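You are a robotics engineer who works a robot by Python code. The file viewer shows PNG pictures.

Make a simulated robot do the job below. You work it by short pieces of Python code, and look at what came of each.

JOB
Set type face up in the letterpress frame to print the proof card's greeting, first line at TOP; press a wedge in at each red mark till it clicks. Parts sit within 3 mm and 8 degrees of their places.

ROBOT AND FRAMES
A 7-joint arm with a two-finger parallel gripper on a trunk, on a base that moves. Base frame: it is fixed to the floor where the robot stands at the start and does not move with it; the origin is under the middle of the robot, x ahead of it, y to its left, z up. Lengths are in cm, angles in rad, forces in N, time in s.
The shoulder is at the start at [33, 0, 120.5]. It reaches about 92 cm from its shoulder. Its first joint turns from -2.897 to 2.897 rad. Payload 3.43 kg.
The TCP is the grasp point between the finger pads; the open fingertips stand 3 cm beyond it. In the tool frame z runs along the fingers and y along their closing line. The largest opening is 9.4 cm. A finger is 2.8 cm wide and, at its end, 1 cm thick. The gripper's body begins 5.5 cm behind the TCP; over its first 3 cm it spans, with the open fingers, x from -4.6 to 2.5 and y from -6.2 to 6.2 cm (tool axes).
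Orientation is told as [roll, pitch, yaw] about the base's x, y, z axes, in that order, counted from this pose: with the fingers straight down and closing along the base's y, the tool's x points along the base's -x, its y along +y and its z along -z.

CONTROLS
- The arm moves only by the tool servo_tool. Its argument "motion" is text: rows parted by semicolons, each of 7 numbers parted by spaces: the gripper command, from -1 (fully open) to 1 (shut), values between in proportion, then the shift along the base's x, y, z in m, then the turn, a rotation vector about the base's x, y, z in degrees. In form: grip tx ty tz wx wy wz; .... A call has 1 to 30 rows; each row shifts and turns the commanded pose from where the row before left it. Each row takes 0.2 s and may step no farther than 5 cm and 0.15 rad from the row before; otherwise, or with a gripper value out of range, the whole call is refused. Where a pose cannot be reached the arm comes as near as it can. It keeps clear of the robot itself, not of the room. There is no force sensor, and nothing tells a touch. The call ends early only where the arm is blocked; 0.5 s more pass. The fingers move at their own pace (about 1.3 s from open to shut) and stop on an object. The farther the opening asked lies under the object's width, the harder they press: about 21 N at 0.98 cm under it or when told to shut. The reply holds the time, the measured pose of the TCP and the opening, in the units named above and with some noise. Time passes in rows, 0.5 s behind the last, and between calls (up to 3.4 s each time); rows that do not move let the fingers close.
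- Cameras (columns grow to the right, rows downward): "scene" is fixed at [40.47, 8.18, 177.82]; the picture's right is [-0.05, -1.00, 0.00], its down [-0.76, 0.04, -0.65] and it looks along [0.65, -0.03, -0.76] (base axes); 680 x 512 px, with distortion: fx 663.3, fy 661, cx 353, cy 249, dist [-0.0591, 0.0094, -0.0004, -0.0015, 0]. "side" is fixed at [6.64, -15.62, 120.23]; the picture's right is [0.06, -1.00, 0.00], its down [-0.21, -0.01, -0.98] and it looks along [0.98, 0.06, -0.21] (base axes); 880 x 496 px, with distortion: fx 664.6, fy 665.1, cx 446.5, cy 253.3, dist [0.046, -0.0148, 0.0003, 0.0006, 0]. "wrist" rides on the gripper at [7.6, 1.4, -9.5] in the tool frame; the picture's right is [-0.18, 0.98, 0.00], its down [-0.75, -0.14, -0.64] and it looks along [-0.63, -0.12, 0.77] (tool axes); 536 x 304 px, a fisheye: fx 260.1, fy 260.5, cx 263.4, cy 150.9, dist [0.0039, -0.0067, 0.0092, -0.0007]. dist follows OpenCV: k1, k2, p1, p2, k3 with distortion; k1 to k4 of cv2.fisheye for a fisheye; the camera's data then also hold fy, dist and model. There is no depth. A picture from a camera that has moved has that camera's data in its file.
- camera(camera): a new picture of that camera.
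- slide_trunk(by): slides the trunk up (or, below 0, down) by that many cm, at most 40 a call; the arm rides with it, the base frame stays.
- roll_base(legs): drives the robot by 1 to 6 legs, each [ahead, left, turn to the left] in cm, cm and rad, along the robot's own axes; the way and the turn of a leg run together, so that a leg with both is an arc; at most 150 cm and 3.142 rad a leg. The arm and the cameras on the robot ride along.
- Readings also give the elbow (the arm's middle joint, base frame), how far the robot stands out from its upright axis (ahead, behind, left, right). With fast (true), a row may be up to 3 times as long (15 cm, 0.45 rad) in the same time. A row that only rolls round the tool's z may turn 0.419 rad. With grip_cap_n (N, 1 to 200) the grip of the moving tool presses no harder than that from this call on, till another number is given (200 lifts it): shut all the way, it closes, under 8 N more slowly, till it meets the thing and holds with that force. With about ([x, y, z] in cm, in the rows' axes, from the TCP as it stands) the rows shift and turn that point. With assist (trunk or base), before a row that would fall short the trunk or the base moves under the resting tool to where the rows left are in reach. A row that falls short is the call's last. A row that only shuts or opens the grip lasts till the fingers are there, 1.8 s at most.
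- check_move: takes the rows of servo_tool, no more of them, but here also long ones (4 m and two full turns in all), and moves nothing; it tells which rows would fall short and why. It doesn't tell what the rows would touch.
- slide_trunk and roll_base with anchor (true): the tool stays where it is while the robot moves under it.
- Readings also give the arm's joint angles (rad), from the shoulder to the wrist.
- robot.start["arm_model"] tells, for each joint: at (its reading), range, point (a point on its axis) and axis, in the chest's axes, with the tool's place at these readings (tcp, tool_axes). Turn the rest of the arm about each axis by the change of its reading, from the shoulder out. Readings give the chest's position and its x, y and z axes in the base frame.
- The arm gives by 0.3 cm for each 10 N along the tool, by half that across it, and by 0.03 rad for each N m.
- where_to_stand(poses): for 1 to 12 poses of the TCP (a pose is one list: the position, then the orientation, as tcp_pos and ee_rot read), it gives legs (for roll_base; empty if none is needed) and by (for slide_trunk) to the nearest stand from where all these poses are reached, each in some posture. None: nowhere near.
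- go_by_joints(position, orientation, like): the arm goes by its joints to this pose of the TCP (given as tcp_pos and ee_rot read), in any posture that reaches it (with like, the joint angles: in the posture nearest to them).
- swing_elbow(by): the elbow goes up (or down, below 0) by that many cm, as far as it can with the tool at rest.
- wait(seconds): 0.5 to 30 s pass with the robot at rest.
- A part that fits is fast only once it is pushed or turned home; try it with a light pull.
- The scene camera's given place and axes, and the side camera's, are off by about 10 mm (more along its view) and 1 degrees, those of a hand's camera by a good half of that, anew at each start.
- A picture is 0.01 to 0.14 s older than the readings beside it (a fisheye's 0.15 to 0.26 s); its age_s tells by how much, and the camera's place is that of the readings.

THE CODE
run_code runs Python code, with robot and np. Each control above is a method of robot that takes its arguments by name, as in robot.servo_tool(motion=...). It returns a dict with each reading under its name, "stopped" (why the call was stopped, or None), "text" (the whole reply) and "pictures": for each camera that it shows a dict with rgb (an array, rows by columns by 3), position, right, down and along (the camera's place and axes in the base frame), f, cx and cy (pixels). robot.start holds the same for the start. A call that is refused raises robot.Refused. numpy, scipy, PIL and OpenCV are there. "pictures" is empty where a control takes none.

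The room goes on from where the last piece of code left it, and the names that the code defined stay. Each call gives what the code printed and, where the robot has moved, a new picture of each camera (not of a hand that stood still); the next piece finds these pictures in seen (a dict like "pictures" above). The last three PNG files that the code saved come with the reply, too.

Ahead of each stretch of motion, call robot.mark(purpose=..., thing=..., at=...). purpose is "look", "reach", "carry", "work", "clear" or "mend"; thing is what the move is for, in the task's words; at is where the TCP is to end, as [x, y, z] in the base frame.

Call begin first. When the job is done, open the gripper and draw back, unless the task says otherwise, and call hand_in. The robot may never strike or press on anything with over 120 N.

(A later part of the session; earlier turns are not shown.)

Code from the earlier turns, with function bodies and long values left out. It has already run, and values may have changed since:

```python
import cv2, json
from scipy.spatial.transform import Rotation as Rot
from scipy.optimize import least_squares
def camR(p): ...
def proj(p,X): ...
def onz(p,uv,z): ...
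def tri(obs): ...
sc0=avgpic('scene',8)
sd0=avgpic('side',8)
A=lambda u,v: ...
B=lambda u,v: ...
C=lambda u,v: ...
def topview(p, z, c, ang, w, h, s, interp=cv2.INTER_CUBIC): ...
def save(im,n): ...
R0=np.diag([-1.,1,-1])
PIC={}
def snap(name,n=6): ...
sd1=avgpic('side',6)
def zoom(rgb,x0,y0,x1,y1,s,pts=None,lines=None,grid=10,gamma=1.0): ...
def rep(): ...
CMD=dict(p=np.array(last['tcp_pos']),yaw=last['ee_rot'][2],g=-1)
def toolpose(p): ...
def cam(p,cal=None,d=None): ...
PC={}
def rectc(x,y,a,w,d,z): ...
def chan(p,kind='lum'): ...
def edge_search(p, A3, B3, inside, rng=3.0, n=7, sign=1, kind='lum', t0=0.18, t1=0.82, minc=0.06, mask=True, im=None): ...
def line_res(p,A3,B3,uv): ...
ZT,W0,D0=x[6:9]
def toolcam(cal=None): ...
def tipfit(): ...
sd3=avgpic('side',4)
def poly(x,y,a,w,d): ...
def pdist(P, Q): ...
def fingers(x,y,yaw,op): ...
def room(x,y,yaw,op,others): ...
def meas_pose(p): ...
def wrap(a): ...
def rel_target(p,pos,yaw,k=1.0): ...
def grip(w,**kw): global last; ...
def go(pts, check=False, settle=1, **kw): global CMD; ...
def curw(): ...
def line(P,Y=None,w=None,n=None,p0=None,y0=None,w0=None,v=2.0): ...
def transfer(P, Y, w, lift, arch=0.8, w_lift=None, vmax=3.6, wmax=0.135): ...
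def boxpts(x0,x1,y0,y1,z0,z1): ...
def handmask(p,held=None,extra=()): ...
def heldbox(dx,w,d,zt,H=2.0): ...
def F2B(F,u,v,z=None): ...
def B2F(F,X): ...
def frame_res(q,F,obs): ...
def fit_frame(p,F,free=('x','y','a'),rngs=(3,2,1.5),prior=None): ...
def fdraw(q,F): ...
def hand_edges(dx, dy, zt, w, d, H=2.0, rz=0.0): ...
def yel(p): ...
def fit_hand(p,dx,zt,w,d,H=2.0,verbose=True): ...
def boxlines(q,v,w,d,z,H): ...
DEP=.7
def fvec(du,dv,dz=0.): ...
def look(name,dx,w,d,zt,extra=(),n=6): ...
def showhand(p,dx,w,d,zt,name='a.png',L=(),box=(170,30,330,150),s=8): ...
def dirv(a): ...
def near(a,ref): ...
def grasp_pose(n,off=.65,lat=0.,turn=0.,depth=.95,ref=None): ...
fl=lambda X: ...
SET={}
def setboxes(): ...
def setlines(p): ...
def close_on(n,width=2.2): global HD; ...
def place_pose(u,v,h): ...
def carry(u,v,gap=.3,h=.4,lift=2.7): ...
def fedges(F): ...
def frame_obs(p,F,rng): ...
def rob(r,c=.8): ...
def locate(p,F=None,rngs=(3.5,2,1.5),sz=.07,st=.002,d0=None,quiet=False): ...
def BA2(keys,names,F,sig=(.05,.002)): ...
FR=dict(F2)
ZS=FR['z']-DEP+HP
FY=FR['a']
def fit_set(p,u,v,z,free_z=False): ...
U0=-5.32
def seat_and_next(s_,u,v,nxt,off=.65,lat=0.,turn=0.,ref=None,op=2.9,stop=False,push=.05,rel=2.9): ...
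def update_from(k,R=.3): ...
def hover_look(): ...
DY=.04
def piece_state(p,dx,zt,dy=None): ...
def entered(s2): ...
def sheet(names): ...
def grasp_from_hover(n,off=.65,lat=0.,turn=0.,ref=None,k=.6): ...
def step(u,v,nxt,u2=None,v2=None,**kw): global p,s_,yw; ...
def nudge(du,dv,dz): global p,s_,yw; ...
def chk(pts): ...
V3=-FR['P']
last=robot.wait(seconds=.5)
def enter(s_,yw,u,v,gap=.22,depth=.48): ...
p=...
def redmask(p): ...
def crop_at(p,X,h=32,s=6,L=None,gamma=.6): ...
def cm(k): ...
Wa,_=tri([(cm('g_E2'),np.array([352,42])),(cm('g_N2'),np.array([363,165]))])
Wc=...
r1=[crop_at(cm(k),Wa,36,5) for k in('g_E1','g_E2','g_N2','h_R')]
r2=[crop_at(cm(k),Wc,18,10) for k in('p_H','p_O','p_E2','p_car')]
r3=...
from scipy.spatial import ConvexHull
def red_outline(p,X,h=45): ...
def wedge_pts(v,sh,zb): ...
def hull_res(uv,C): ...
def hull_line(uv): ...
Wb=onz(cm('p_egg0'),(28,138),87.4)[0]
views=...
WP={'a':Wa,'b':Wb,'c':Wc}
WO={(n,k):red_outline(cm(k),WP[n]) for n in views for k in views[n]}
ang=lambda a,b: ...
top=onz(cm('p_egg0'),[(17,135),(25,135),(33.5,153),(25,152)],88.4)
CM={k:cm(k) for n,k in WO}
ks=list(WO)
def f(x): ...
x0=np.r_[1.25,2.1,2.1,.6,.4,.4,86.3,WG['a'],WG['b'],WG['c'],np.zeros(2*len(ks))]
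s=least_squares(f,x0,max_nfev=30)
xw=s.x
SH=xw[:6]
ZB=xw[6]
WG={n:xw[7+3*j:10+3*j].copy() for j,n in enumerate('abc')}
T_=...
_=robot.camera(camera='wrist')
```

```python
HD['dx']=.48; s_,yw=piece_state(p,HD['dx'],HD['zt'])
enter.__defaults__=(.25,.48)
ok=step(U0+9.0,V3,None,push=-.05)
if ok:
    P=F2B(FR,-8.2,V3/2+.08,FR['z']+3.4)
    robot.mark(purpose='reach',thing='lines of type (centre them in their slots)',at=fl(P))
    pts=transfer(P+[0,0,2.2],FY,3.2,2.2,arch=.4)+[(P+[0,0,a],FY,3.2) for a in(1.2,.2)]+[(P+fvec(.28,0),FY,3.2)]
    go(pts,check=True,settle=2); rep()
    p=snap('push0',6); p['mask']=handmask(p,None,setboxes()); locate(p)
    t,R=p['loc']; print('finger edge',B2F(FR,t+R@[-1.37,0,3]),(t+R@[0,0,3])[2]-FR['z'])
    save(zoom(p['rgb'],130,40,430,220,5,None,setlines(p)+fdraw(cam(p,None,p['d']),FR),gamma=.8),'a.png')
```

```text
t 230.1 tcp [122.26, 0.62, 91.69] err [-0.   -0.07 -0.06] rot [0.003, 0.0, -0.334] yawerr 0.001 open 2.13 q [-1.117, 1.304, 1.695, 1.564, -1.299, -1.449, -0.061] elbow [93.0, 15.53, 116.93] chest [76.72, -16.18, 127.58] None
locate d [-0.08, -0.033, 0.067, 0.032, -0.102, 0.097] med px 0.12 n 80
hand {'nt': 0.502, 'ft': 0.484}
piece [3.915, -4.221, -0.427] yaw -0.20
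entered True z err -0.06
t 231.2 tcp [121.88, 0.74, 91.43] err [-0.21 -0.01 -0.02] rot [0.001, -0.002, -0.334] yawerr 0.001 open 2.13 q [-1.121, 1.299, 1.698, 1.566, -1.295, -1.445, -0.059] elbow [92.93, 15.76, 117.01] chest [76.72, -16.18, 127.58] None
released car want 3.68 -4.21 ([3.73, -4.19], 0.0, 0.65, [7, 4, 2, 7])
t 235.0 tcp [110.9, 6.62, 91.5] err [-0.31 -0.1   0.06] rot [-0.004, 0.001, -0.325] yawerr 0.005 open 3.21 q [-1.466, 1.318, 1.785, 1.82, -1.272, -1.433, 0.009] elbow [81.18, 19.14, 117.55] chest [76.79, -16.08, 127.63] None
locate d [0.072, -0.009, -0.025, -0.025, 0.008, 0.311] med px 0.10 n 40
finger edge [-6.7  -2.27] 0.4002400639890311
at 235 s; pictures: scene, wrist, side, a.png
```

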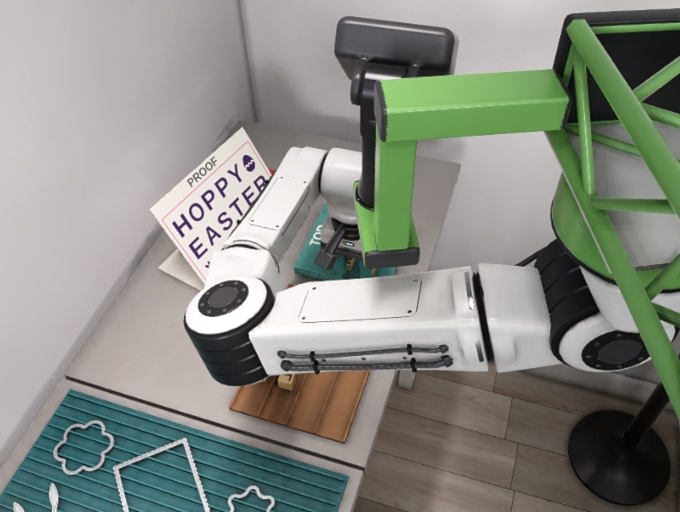

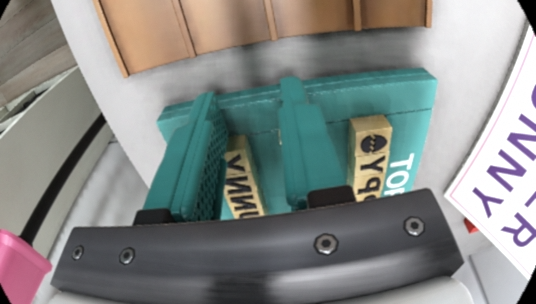

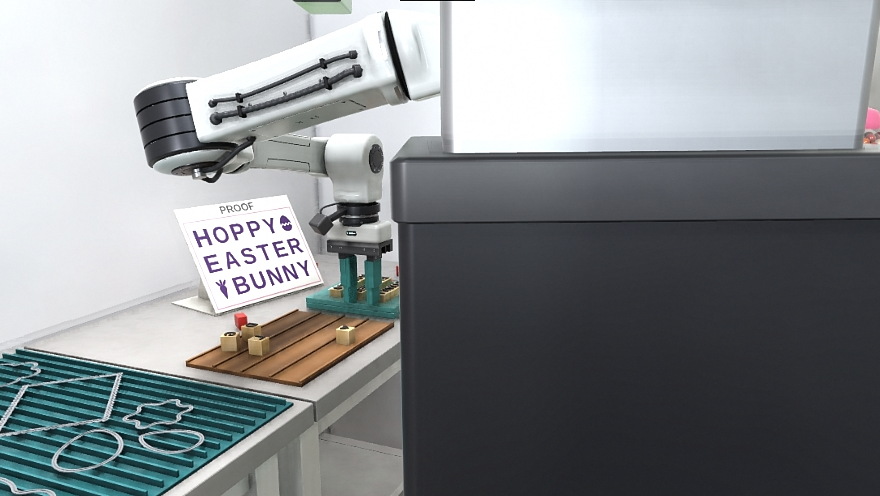

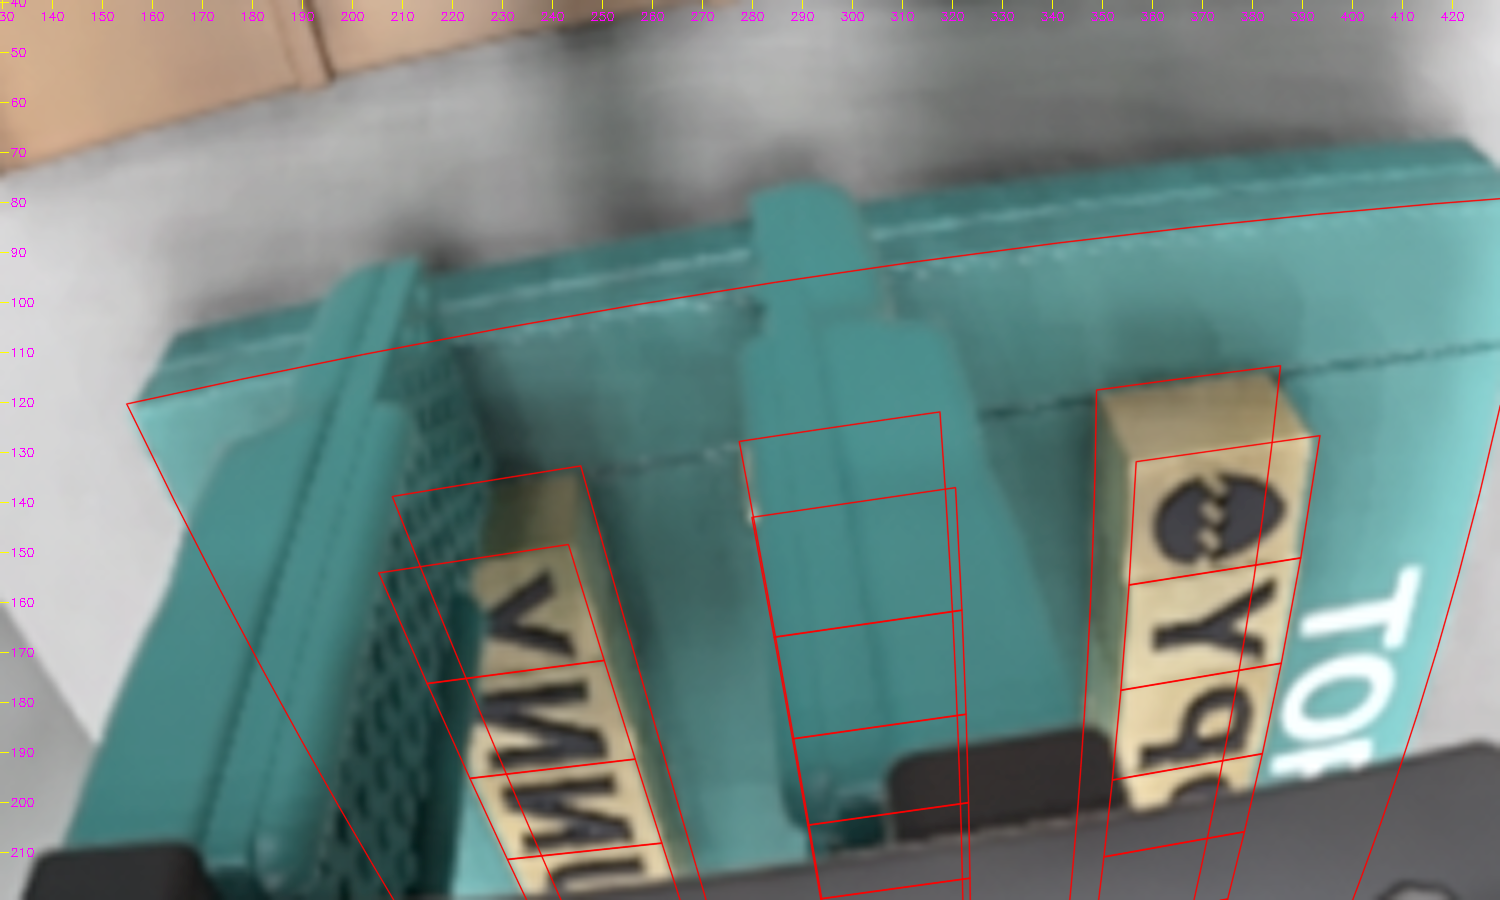

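```python
def fview(p,z,u0,u1,v0,v1,s=40):
    q=cam(p,None,p['d']); c=F2B(FR,(u0+u1)/2,(v0+v1)/2)[:2]; im=topview(q,z,c,FR['a'],u1-u0,v1-v0,s)
    q2=dict(q); q2['rgb']=(handmask(p)*255).astype(np.uint8); m=topview(q2,z,c,FR['a'],u1-u0,v1-v0,s,cv2.INTER_NEAREST)
    q2['rgb']=np.full((304,536),255,np.uint8); m2=topview(q2,z,c,FR['a'],u1-u0,v1-v0,s,cv2.INTER_NEAREST)
    return im,(m<100)&(m2>200)
def lshift(pa,pb,v,u0=-6.0,u1=-1.5):
    A_,ma=fview(pa,ZS+.1,u0,u1,v-.9,v+.9); B_,mb=fview(pb,ZS+.1,u0-.6,u1+.6,v-1.1,v+1.1)
    hp=lambda I:(lambda g:g-cv2.GaussianBlur(g,(0,0),12))(np.log(I[...,0].astype(np.float32)+15))
    a=hp(A_);b=hp(B_); ma=cv2.erode(ma.astype(np.uint8),np.ones((7,7)))>0; mb=cv2.erode(mb.astype(np.uint8),np.ones((7,7)))>0; best=(-2,0,0,0)
    for j in range(b.shape[0]-a.shape[0]+1):
        for i in range(b.shape[1]-a.shape[1]+1):
            m=ma&mb[j:j+a.shape[0],i:i+a.shape[1]]
            if m.sum()<1200: continue
            c=np.corrcoef(a[m],b[j:j+a.shape[0],i:i+a.shape[1]][m])[0,1]
            if c>best[0]: best=(round(float(c),2),(i-24)/40,-(j-8)/40,int(m.sum()))
    return best
def relook(name):
    p=snap(name,6); p['mask']=handmask(p,None,setboxes()); locate(p); t,R=p['loc']; print('finger edge',B2F(FR,t+R@[-1.37,0,3]),(t+R@[0,0,3])[2]-FR['z']); return p
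robot.mark(purpose='work',thing='lines two and three (centre them in their slots)',at=fl(CMD['p']+fvec(.6,0)))
c0=CMD['p'].copy(); go([(c0+fvec(a,.05),FY,3.2) for a in(.3,.48,.58)],settle=2); rep()
p=relook('push1'); print('line3',lshift(PIC['push0'],p,V3),'line1',lshift(PIC['push0'],p,-V3))
save(zoom(p['rgb'],130,40,430,220,5,None,setlines(p)+fdraw(cam(p,None,p['d']),FR),gamma=.8),'a.png')
```

```text
t 236.1 tcp [111.58, 6.51, 91.62] err [-0.19 -0.07  0.18] rot [-0.004, 0.001, -0.325] yawerr 0.005 open 3.21 q [-1.452, 1.316, 1.78, 1.806, -1.274, -1.435, 0.009] elbow [81.52, 19.48, 117.64] chest [76.79, -16.08, 127.63] None
locate d [-0.039, -0.026, -0.043, -0.015, -0.009, 0.131] med px 0.14 n 50
finger edge [-6.16 -2.16] 0.4297213606947565
line3 (0.95, -0.025, 0.025, 6847) line1 (0.96, -0.025, 0.0, 9461)
at 236 s; pictures: scene, wrist, side, a.png
```

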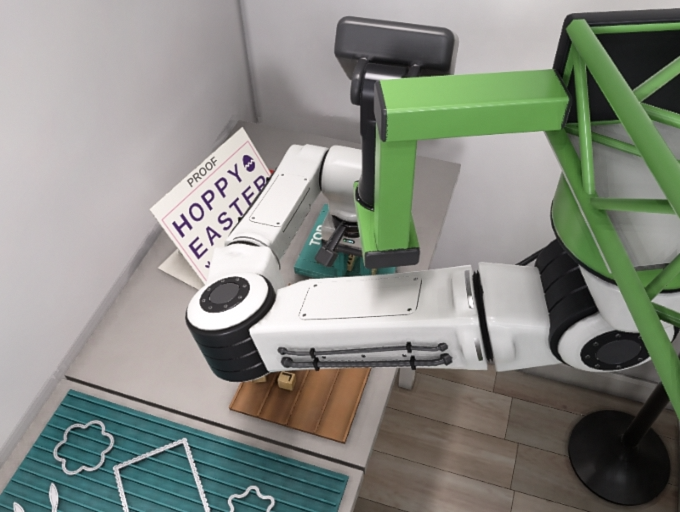

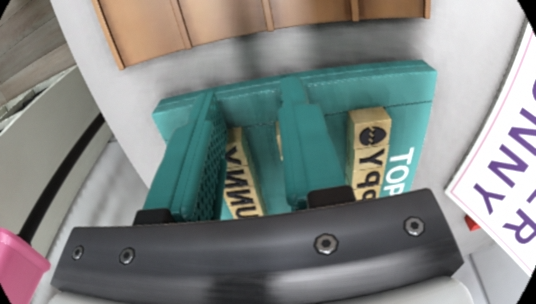

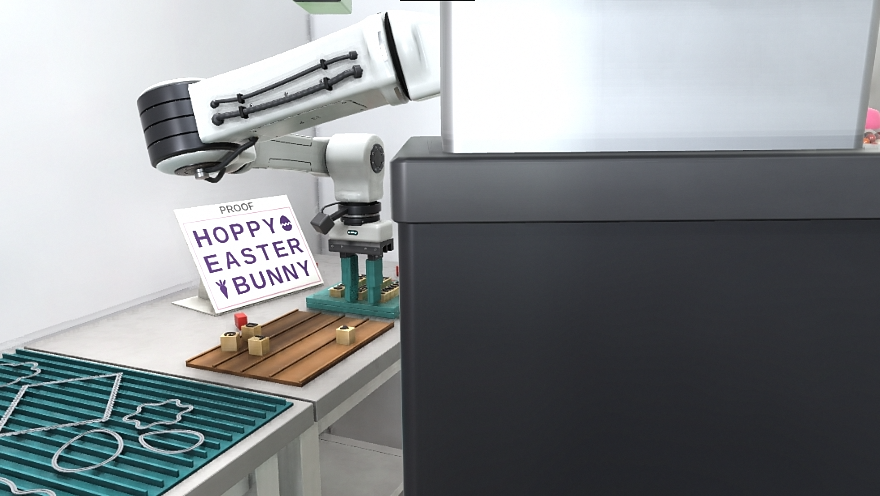

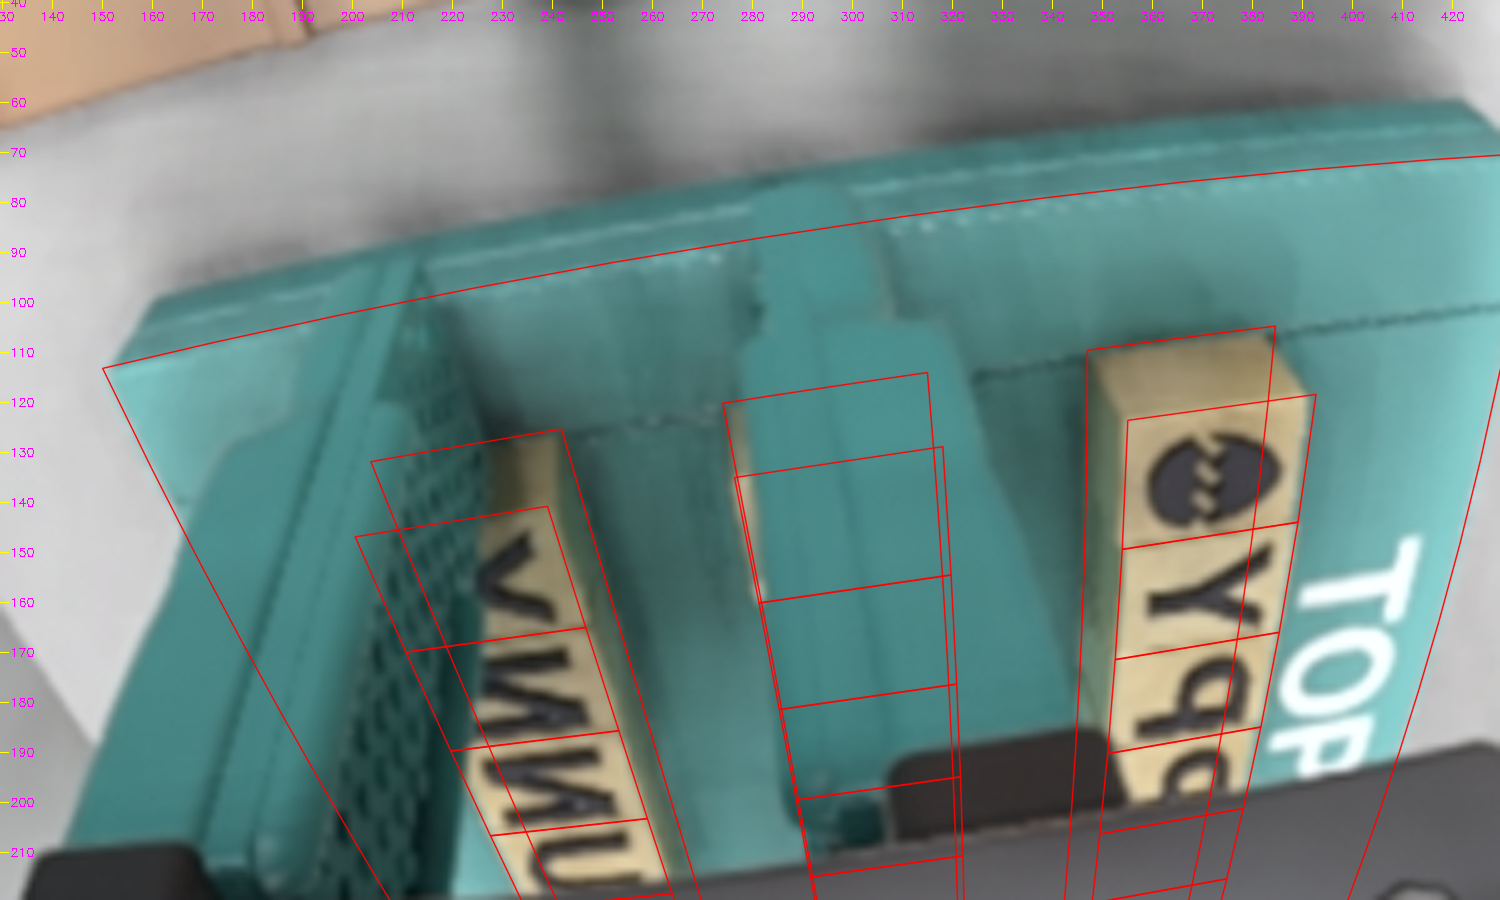

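```python
c0=CMD['p'].copy(); go([(c0+fvec(a,0),FY,3.2) for a in(.1,.18)],settle=3); rep()
p=relook('push2'); print('line3',lshift(PIC['push0'],p,V3),'line1',lshift(PIC['push0'],p,-V3))
save(zoom(p['rgb'],130,40,430,220,5,None,setlines(p)+fdraw(cam(p,None,p['d']),FR),gamma=.8),'a.png')
```

```text
t 237.2 tcp [111.78, 6.51, 91.48] err [-0.16 -0.01  0.04] rot [-0.004, 0.001, -0.325] yawerr 0.005 open 3.21 q [-1.445, 1.316, 1.777, 1.801, -1.274, -1.436, 0.007] elbow [82.28, 19.37, 117.64] chest [76.79, -16.08, 127.63] None
locate d [-0.012, -0.074, 0.051, 0.017, -0.036, -0.071] med px 0.13 n 47
finger edge [-5.92 -2.16] 0.43440478797504056
line3 (0.95, 0.175, 0.025, 6781) line1 (0.97, -0.025, 0.0, 9461)
at 237 s; pictures: scene, wrist, side, a.png
```

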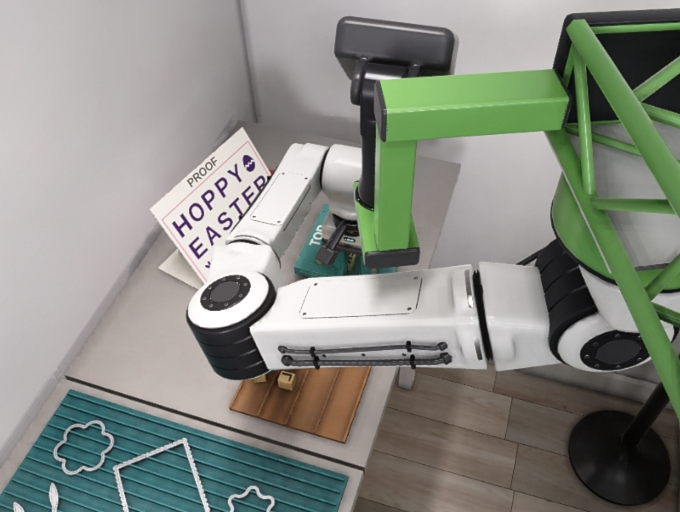

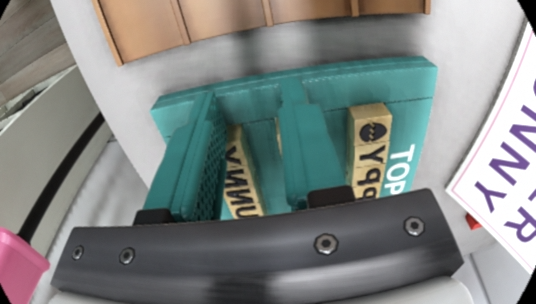

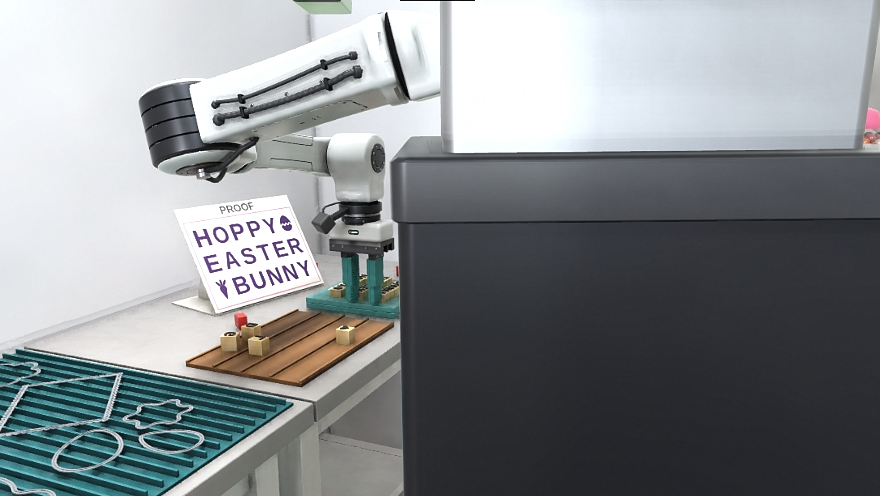

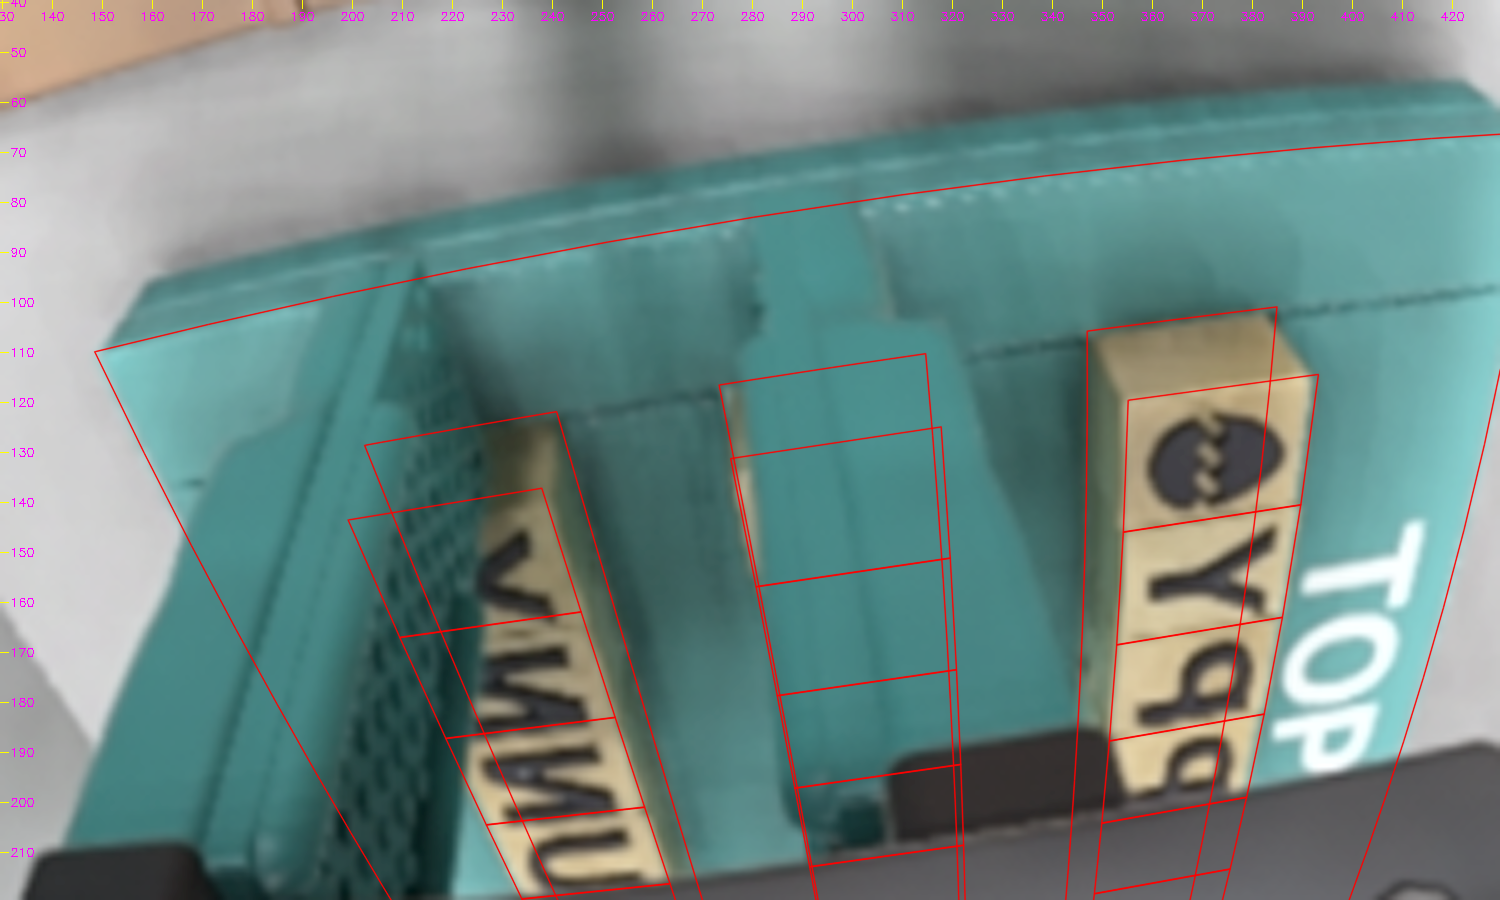

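```python
c0=CMD['p'].copy()
robot.mark(purpose='work',thing='line one (centre it in its slot)',at=fl(c0+fvec(-.08,4.25)))
go([(c0+fvec(a,b),FY,3.2) for a,b in((-.6,0),(-.8,1.4),(-.8,3.3),(-.7,4.25),(-.4,4.25),(-.2,4.25),(-.1,4.25))],settle=3); rep()
p=relook('push3')
for nm,v in(('line3',V3),('line2',0),('line1',-V3)): print(nm,lshift(PIC['push0'] if v else PIC['p_Y2'],p,v))
save(zoom(p['rgb'],100,40,400,220,5,None,setlines(p)+fdraw(cam(p,None,p['d']),FR),gamma=.8),'a.png')
```

```text
t 239.3 tcp [112.93, 10.47, 91.45] err [-0.3  -0.11  0.01] rot [-0.004, 0.001, -0.325] yawerr 0.005 open 3.21 q [-1.445, 1.333, 1.763, 1.681, -1.312, -1.412, 0.131] elbow [82.11, 19.81, 118.0] chest [76.74, -16.17, 127.57] None
locate d [0.022, 0.008, -0.023, 0.05, -0.033, -0.146] med px 0.11 n 56
finger edge [-6.05  2.09] 0.3720396040506415
line3 (-2, 0, 0, 0)
line2 (0.92, 0.175, 0.05, 7971)
line1 (-2, 0, 0, 0)
at 239 s; pictures: scene, wrist, side, a.png
```

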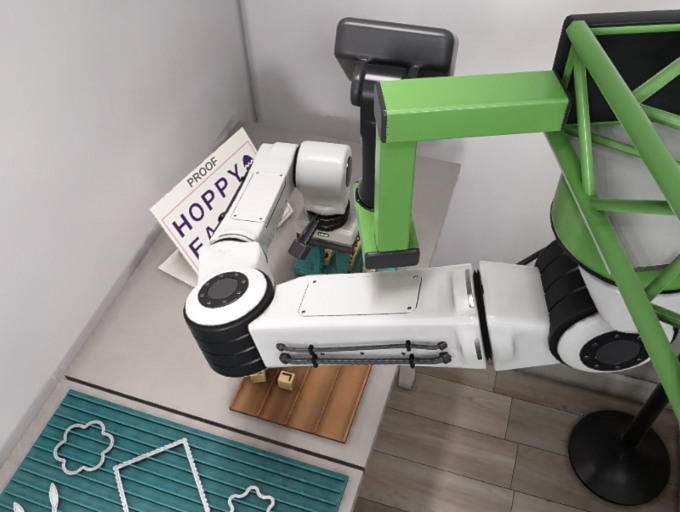

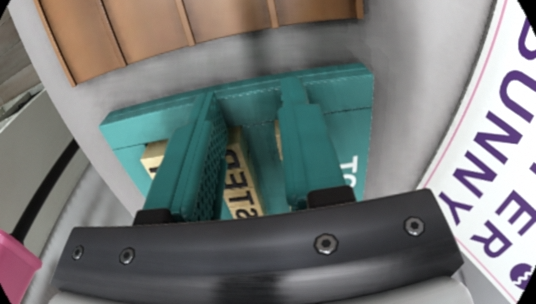

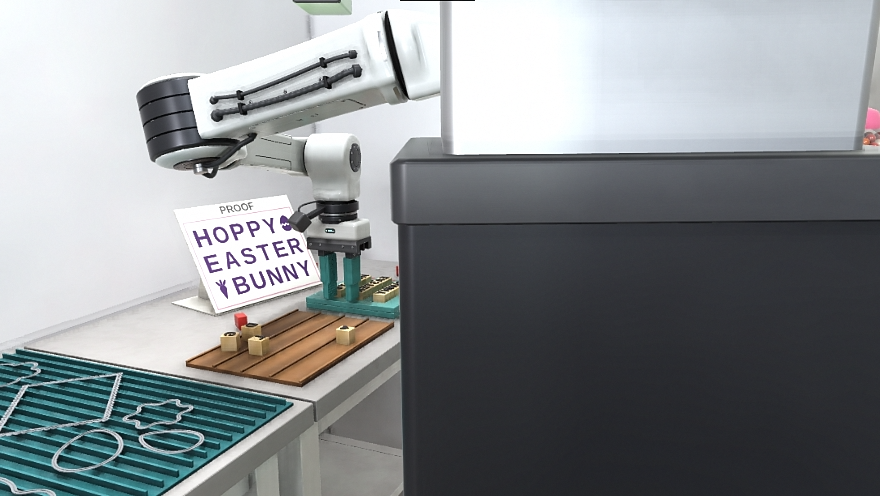

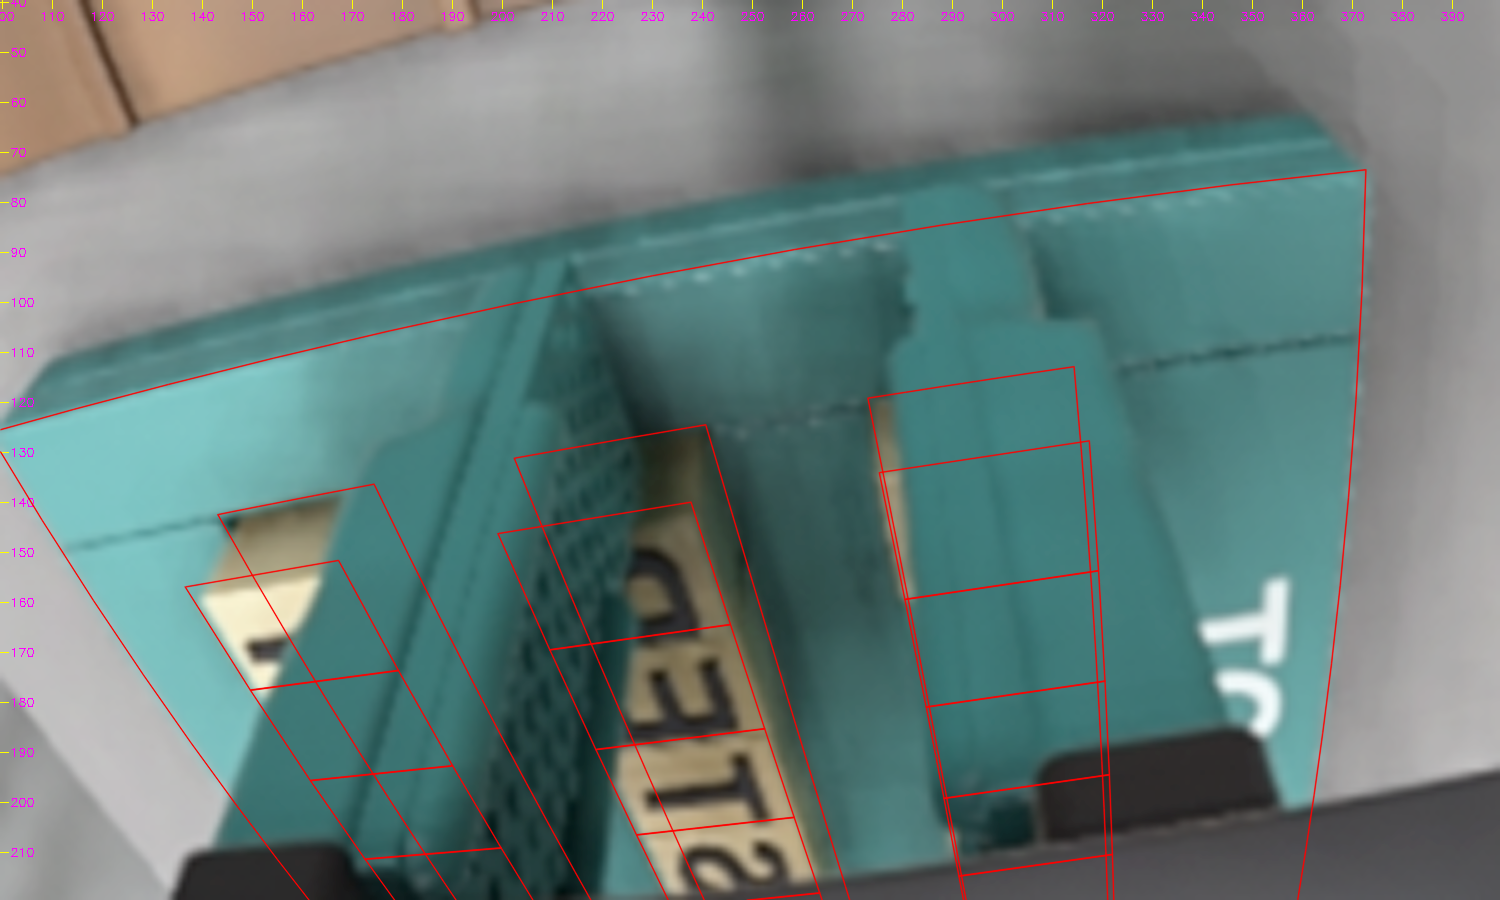

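```python
c0=CMD['p'].copy(); go([(c0+fvec(.11,0),FY,3.2)],settle=3); rep()
p=relook('push4'); print('line2',lshift(PIC['p_Y2'],p,0))
def groove(p):
    g=chan(p)[100:122,328:336].mean(1); j=np.argmin(g[3:-3]-(g[:-6]+g[6:])/2)+3; return 100+j+.5*(g[j-1]-g[j+1])/(g[j-1]-2*g[j]+g[j+1])
print([round(groove(PIC[k]),2) for k in('push1','push2','push3','push4')])
```

```text
t 240.2 tcp [113.15, 10.46, 91.34] err [-0.18 -0.08 -0.1 ] rot [-0.004, 0.001, -0.325] yawerr 0.005 open 3.21 q [-1.443, 1.332, 1.763, 1.677, -1.312, -1.412, 0.133] elbow [81.82, 19.51, 118.11] chest [76.74, -16.17, 127.57] None
locate d [0.02, -0.033, 0.083, -0.0, -0.038, -0.18] med px 0.13 n 56
finger edge [-5.94  2.13] 0.32668855108030925
line2 (0.91, 0.175, 0.05, 7644)
[np.float64(114.36), np.float64(110.03), np.float64(112.26), np.float64(111.23)]
at 240 s; pictures: scene, wrist, side
```

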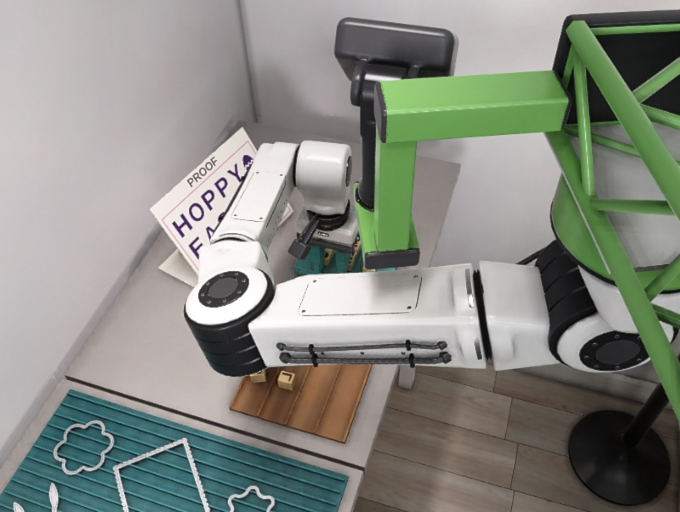

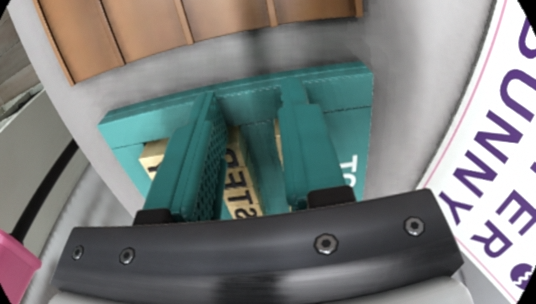

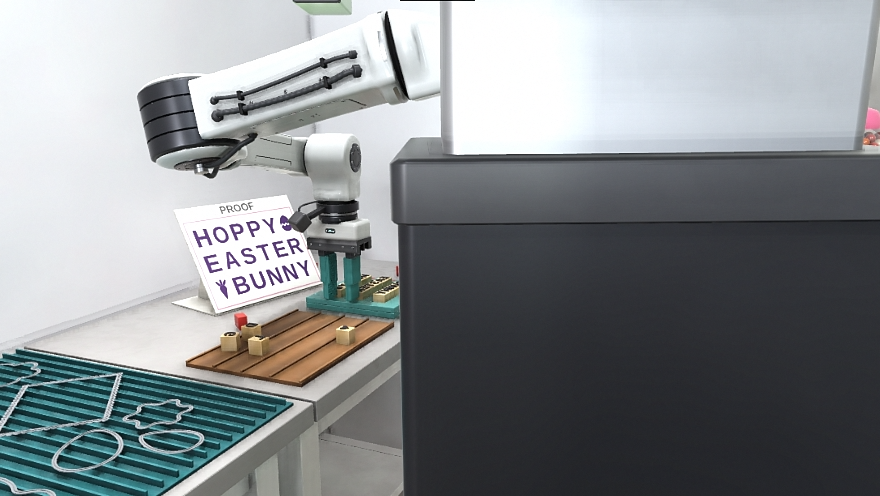

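```python
KP=[(F2B(FR,FR['um'],FR['vp']),B(617,627),C(585,470)),(F2B(FR,FR['um'],FR['vm']),B(993,714),C(938,514)),(F2B(FR,FR['up'],FR['vm']),B(1084,449),C(1099,414)),(F2B(FR,FR['up'],FR['vp']),B(741,375),C(780,381)),
(np.r_[PC['B'][:2],ZT],A(677,848),C(546,695)),(np.r_[PC['H'][:2],ZT],A(323,740),C(314,657)),(np.r_[PC['A'][:2],ZT],A(900,325),C(819,550)),(np.r_[PC['G'][:2],ZT],A(224,600),C(279,616)),
(np.r_[WG['b'][:2],88.27],B(908,263),C(969,343)),(np.r_[WG['a'][:2],88.27],B(427,826),C(321,540))]
def fixcam(p,idx):
    def mk(x):
        q=dict(p); q['position']=p['position']+x[:3]; q['right'],q['down'],q['along']=Rot.from_rotvec(x[3:]).as_matrix()@camR(p); return q
    s=least_squares(lambda x:np.r_[(proj(mk(x),np.array([k[0] for k in KP]))-np.array([k[idx] for k in KP])).ravel()/.7,x/[1.5,1.5,1.5,.02,.02,.02]],np.zeros(6)); print(s.x,np.abs(s.fun[:-6]).max()*.7); return mk(s.x)
SC=fixcam(sc0,1); SD=fixcam(sd1,2)
CARD={}
for k,(a,b) in {'bl':(B(295,745),C(222,537)),'br':(B(613,403),C(655,415)),'tr':(B(411,67),C(504,59)),'tl':(B(38,397),np.array([174,210.]))}.items():
    CARD[k],e=tri([(SC,a),(SD,b)]); print(k,CARD[k],e,B2F(FR,CARD[k]))
print('br wrist',tri([(cm('p_Y1'),np.array([394,156])),(cm('p_H'),np.array([405,78])),(cm('p_car'),np.array([489,79])),(cm('p_Y2'),np.array([467,161]))]))
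print('wall pts',B2F(FR,onz(SC,[(240,121),(68,377),(460,164)],86.2)))
save(np.hstack([zoom(sd3['rgb'],200,110,360,300,4),zoom(sd1['rgb'],160,0,320,190,4)]),'a.png'); _=robot.camera(camera='wrist')
```

```text
[-0.34 -0.74 -0.97 -0.01  0.02  0.01] 0.8881561886247482
[-0.03  0.71 -0.81  0.01  0.01 -0.01] 0.5588370893889305
bl [109.52  30.8   86.46] [array([-0.3,  0.1]), array([ 0.2, -0.1])] [-17.32  20.21]
br [129.86  17.89  86.37] [array([-0.1,  0. ]), array([ 0. , -0.1])] [ 6.11 14.58]
tr [134.63  25.78 103.12] [array([-0.2,  0.1]), array([ 0.1, -0.1])] [ 8.07 23.59]
tl [114.57  38.68 102.95] [array([ 0.5, -0.2]), array([-0.6,  0. ])] [-15.09  29.3 ]
br wrist (array([129.59,  17.76,  86.77]), [array([-0.8,  3.4]), array([1., 2.]), array([ 1.3, -1.4]), array([-1. , -3.3])])
wall pts [[ 28.82  35.8 ]
 [-38.74  35.36]
 [ 28.88 -13.37]]
at 240 s; pictures: a.png
```

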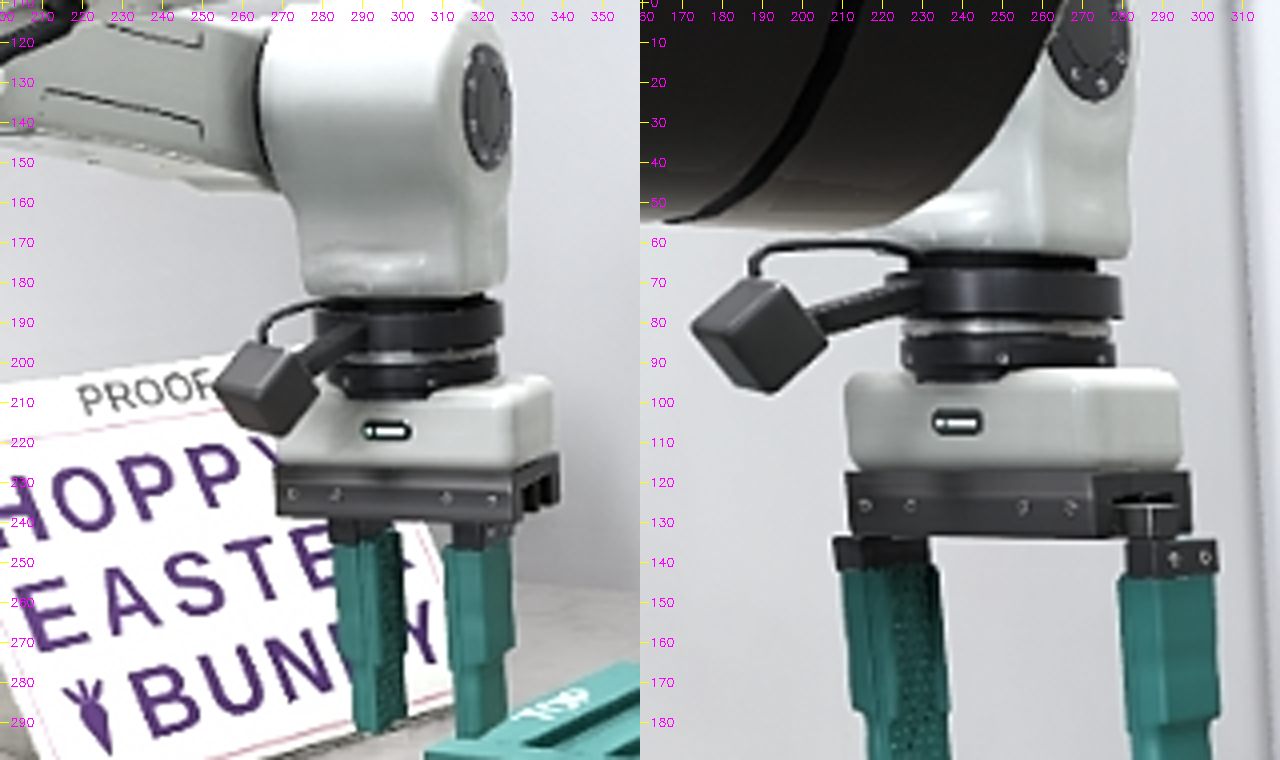

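```python
for n in SET: SET[n]=(SET[n][0]+.17,SET[n][1])
ZW=88.27; WT,WL,WH=1.3,2.08,2.07
def wedge_grasp(n,off=.87,ref=None):
    v=WG[n]; ref=FY if ref is None else ref; yaw=ref+wrap(2*(v[2]-ref))/2
    return np.array([v[0],v[1],ZW+3-.95])+off*dirv(yaw),yaw
G,Y=wedge_grasp('a'); print(G,np.degrees(Y-FY))
robot.mark(purpose='reach',thing='wedge',at=fl(G))
c0=CMD['p'].copy(); b=c0+fvec(-.7,0,.5); sv=CMD['p']; CMD['p']=b; pts=[(b,FY,3.2)]+transfer(G+[0,0,2.6],Y,3.0,1.2); CMD['p']=sv
go(pts,check=True,settle=2); rep()
def fit_wedge(p,n,d=None):
    q=cam(p,None,d); C_=red_outline(q,np.r_[WG[n][:2],87.5]); m=handmask(p); C_=C_[m[C_[:,1].round().astype(int),C_[:,0].round().astype(int)]==0]
    s=least_squares(lambda x:rob(hull_res(proj(q,wedge_pts(x,SH,ZB)),C_)/.6),WG[n]); print('wedge',n,s.x,s.x-WG[n],'rms %.2f'%np.sqrt(np.mean(s.fun**2)),len(C_))
    return s.x,q
p=snap('h_wa',6); v,q=fit_wedge(p,'a')
save(zoom(p['rgb'],190,30,320,140,9,None,[hull_line(proj(q,wedge_pts(v,SH,ZB))),proj(q,rectc(*v,WT,WL,ZW)[[0,1,2,3,0]])],gamma=.7),'a.png')
```

```text
[104.35  23.61  90.32] -35.13909839253261
t 242.5 tcp [104.23, 23.48, 93.06] err [-0.12 -0.13  0.14] rot [0.0, 0.001, -0.94] yawerr 0.003 open 2.99 q [-1.707, 1.424, 1.794, 1.576, -1.419, -1.351, 1.122] elbow [72.44, 20.34, 121.33] chest [76.88, -16.1, 127.45] None
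wedge a [103.92  24.38  -0.93] [0.08 0.07 0.01] rms 0.44 99
at 243 s; pictures: scene, wrist, side, a.png
```

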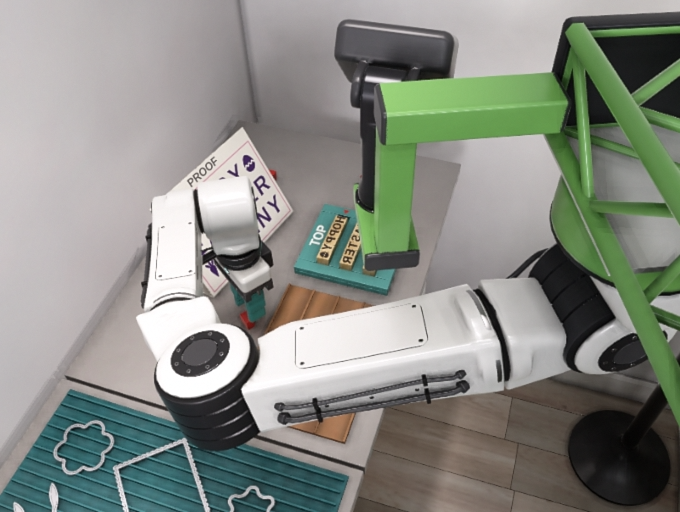

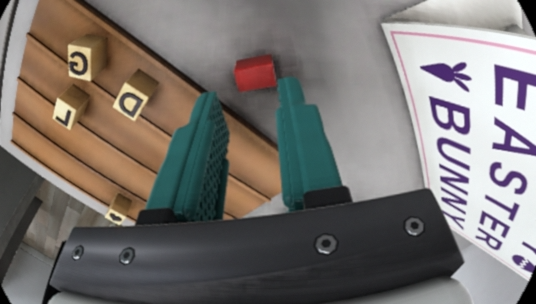

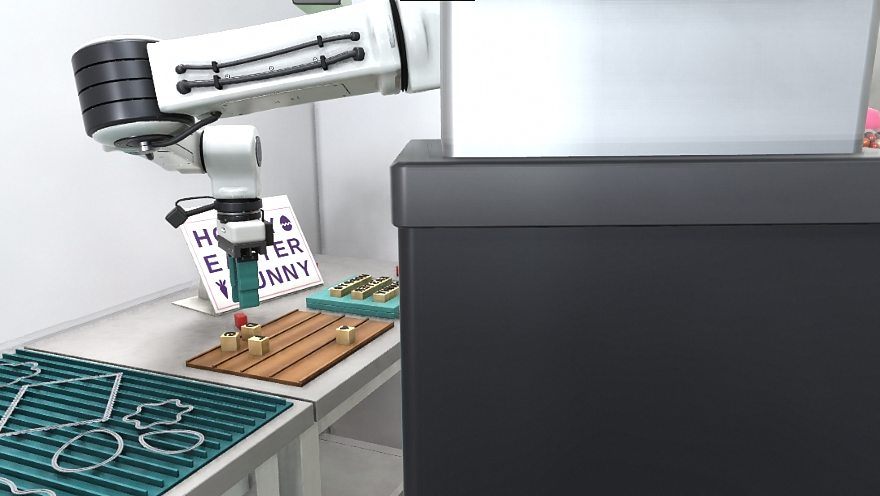

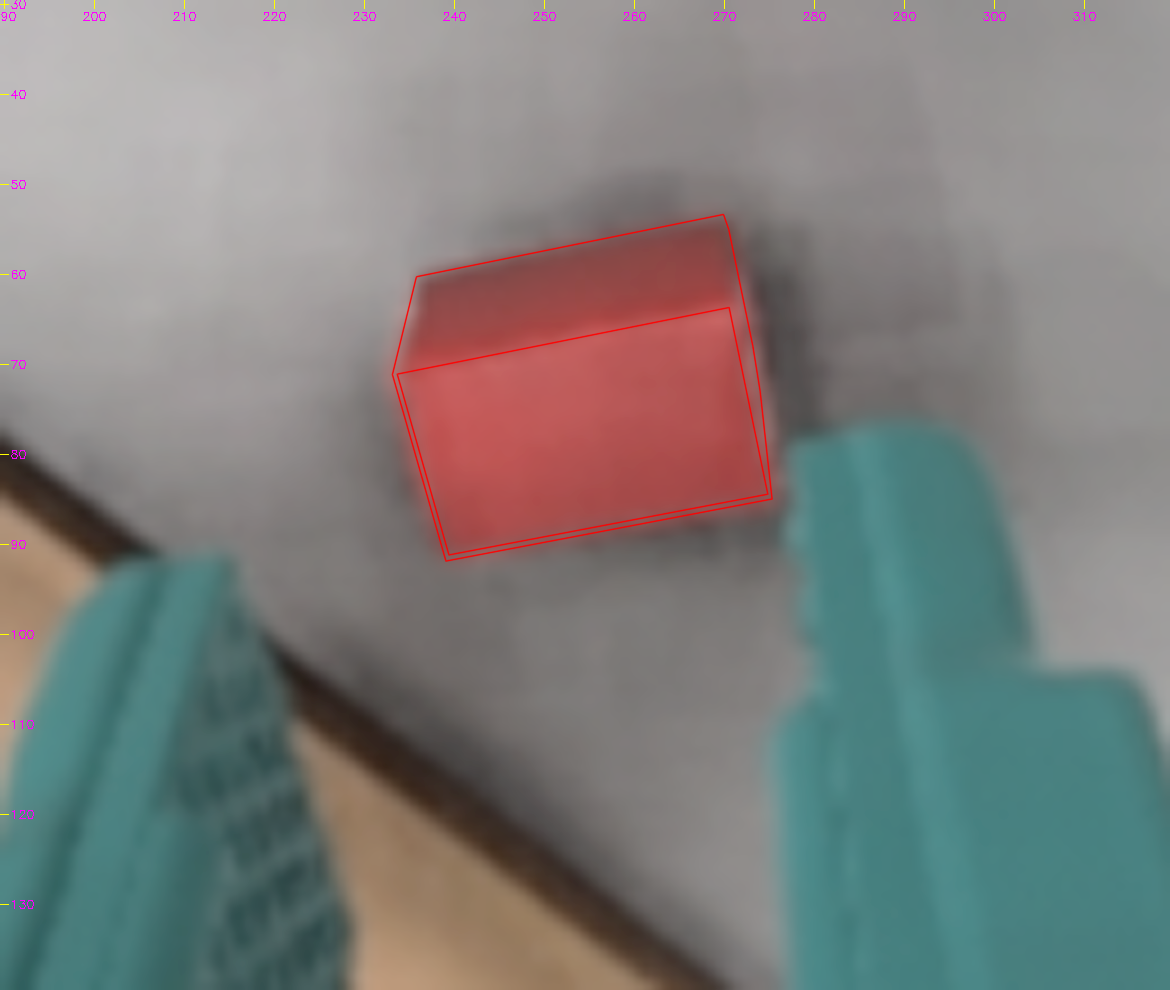

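```python
def wedge_in_hand(p,dx,zt):
    tc=toolcam(); tc['rgb']=p['rgb']; f=p['rgb'].astype(float); red=(f[...,0]-(f[...,1]+f[...,2])/2)/255*2; out={}
    for it,rng in enumerate((4,2)):
        E=hand_edges(dx,DY,zt,WT,WL,WH-.4); ob={}
        ob['nt']=edge_search(tc,*E['nt'],3 if it==0 else 2,9,0,t0=.15,t1=.75,minc=.015,mask=False,im=f[...,0]/255)
        ob['ft']=edge_search(tc,*E['ft'],rng,7,1,t0=.15,t1=.6,minc=.03,mask=False,im=red)
        ob['nb']=edge_search(tc,*E['nb'],rng,9,1,t0=.15,t1=.8,minc=.03,mask=False,im=red)
        for k in ob:
            if len(ob[k])>=3: out[k]=round(float(least_squares(lambda x:line_res(tc,*hand_edges(x[0],DY,zt,WT,WL,WH-.4)[k][:2],ob[k]),[dx],loss='soft_l1',f_scale=.3).x[0]),3)
        dx=float(np.median(list(out.values())))
    print('wedge in hand',out); return dx
def wedge_lines(dx,zt):
    tc=toolcam(); E=hand_edges(dx,DY,zt,WT,WL,WH-.4); return [proj(tc,np.array(v[:2])) for v in E.values()]
def grab_wedge(n,v,off=.87):
    global HD
    WG[n]=v; G,Y=wedge_grasp(n,off,CMD['yaw']); P,Y=rel_target(PIC['h_w'+n],G,Y,.9)
    go(line(P,Y,n=2),settle=0); rep(); grip(1.0); rep(); p=snap('g_w'+n,6)
    t,R=toolpose(p); zt=float(t[2]-ZW); dx0=float((R.T@(np.r_[v[:2],ZW]-t))[0]); dx=wedge_in_hand(p,dx0,zt); print('dx0 %.3f zt %.3f'%(dx0,zt))
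    HD=dict(n='w'+n,dx=dx,zt=zt); save(zoom(p['rgb'],190,40,320,150,6,None,wedge_lines(dx,zt),gamma=.7),'b.png')
def wlook(name,n=6):
    p=snap(name,n); p['mask']=handmask(p,heldbox(HD['dx'],WT,WL,HD['zt'],WH),setboxes()); locate(p); dx=wedge_in_hand(p,HD['dx'],HD['zt'])
    t,R=p['loc']; c=t+R@[HD['dx'],DY,HD['zt']+WH]; s=np.r_[B2F(FR,c),c[2]-FR['z']]; yw=wrap(2*(Rot.from_matrix(R@R0.T).as_euler('xyz')[2]-FR['a']))/2
    print('wedge',np.round(s,3).tolist(),'yaw %.2f'%np.degrees(yw))
    save(zoom(p['rgb'],150,0,400,160,6,None,wedge_lines(HD['dx'],HD['zt'])+setlines(p)+fdraw(cam(p,None,p['d']),FR),gamma=.7),'a.png'); return p,s,yw
def carry_wedge(u,v,Y=None,h=1.65,lift=2.7,arch=1.2):
    Y=FY if Y is None else Y
    P=F2B(FR,u,v,FR['z']+h+WH+HD['zt'])+HD['dx']*dirv(Y)
    robot.mark(purpose='carry',thing='wedge',at=fl(P-[0,0,h+DEP]))
    top=P+[0,0,.6]; go(transfer(top,Y,curw(),lift,arch=arch)+[(P,Y,curw())],check=True,settle=2); rep()
grab_wedge('a',v)
if 1.8<last['opening']<2.15:
    carry_wedge(5.5,V3+.08,h=1.3+.35,lift=3.4); p,s_,yw=wlook('p_wa')
```

```text
t 243.3 tcp [104.37, 23.77, 90.26] err [-0.19 -0.08 -0.07] rot [0.0, -0.002, -0.932] yawerr 0.001 open 2.99 q [-1.695, 1.381, 1.815, 1.529, -1.384, -1.325, 1.136] elbow [72.72, 20.23, 119.38] chest [76.88, -16.1, 127.45] None
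t 244.3 tcp [104.38, 23.78, 90.23] err [-0.18 -0.07 -0.1 ] rot [0.0, -0.002, -0.932] yawerr 0.001 open 2.11 q [-1.695, 1.379, 1.815, 1.529, -1.384, -1.325, 1.136] elbow [72.61, 19.9, 119.38] chest [76.88, -16.1, 127.45] None
wedge in hand {'nt': 0.904, 'ft': 0.861, 'nb': 0.929}
dx0 0.799 zt 1.842
t 247.6 tcp [123.94, 0.0, 93.64] err [-0.14 -0.09  0.04] rot [-0.002, -0.003, -0.329] yawerr 0.001 open 2.13 q [-1.066, 1.344, 1.676, 1.524, -1.349, -1.454, -0.068] elbow [95.04, 15.35, 118.68] chest [76.89, -16.11, 127.42] None
locate d [-0.041, -0.101, 0.071, 0.049, -0.091, -0.193] med px 0.23 n 74
wedge in hand {'nt': 0.864, 'ft': 0.882, 'nb': 0.961}
wedge [5.408, -4.303, 1.607] yaw -0.06
at 248 s; pictures: scene, wrist, side, b.png, a.png
```

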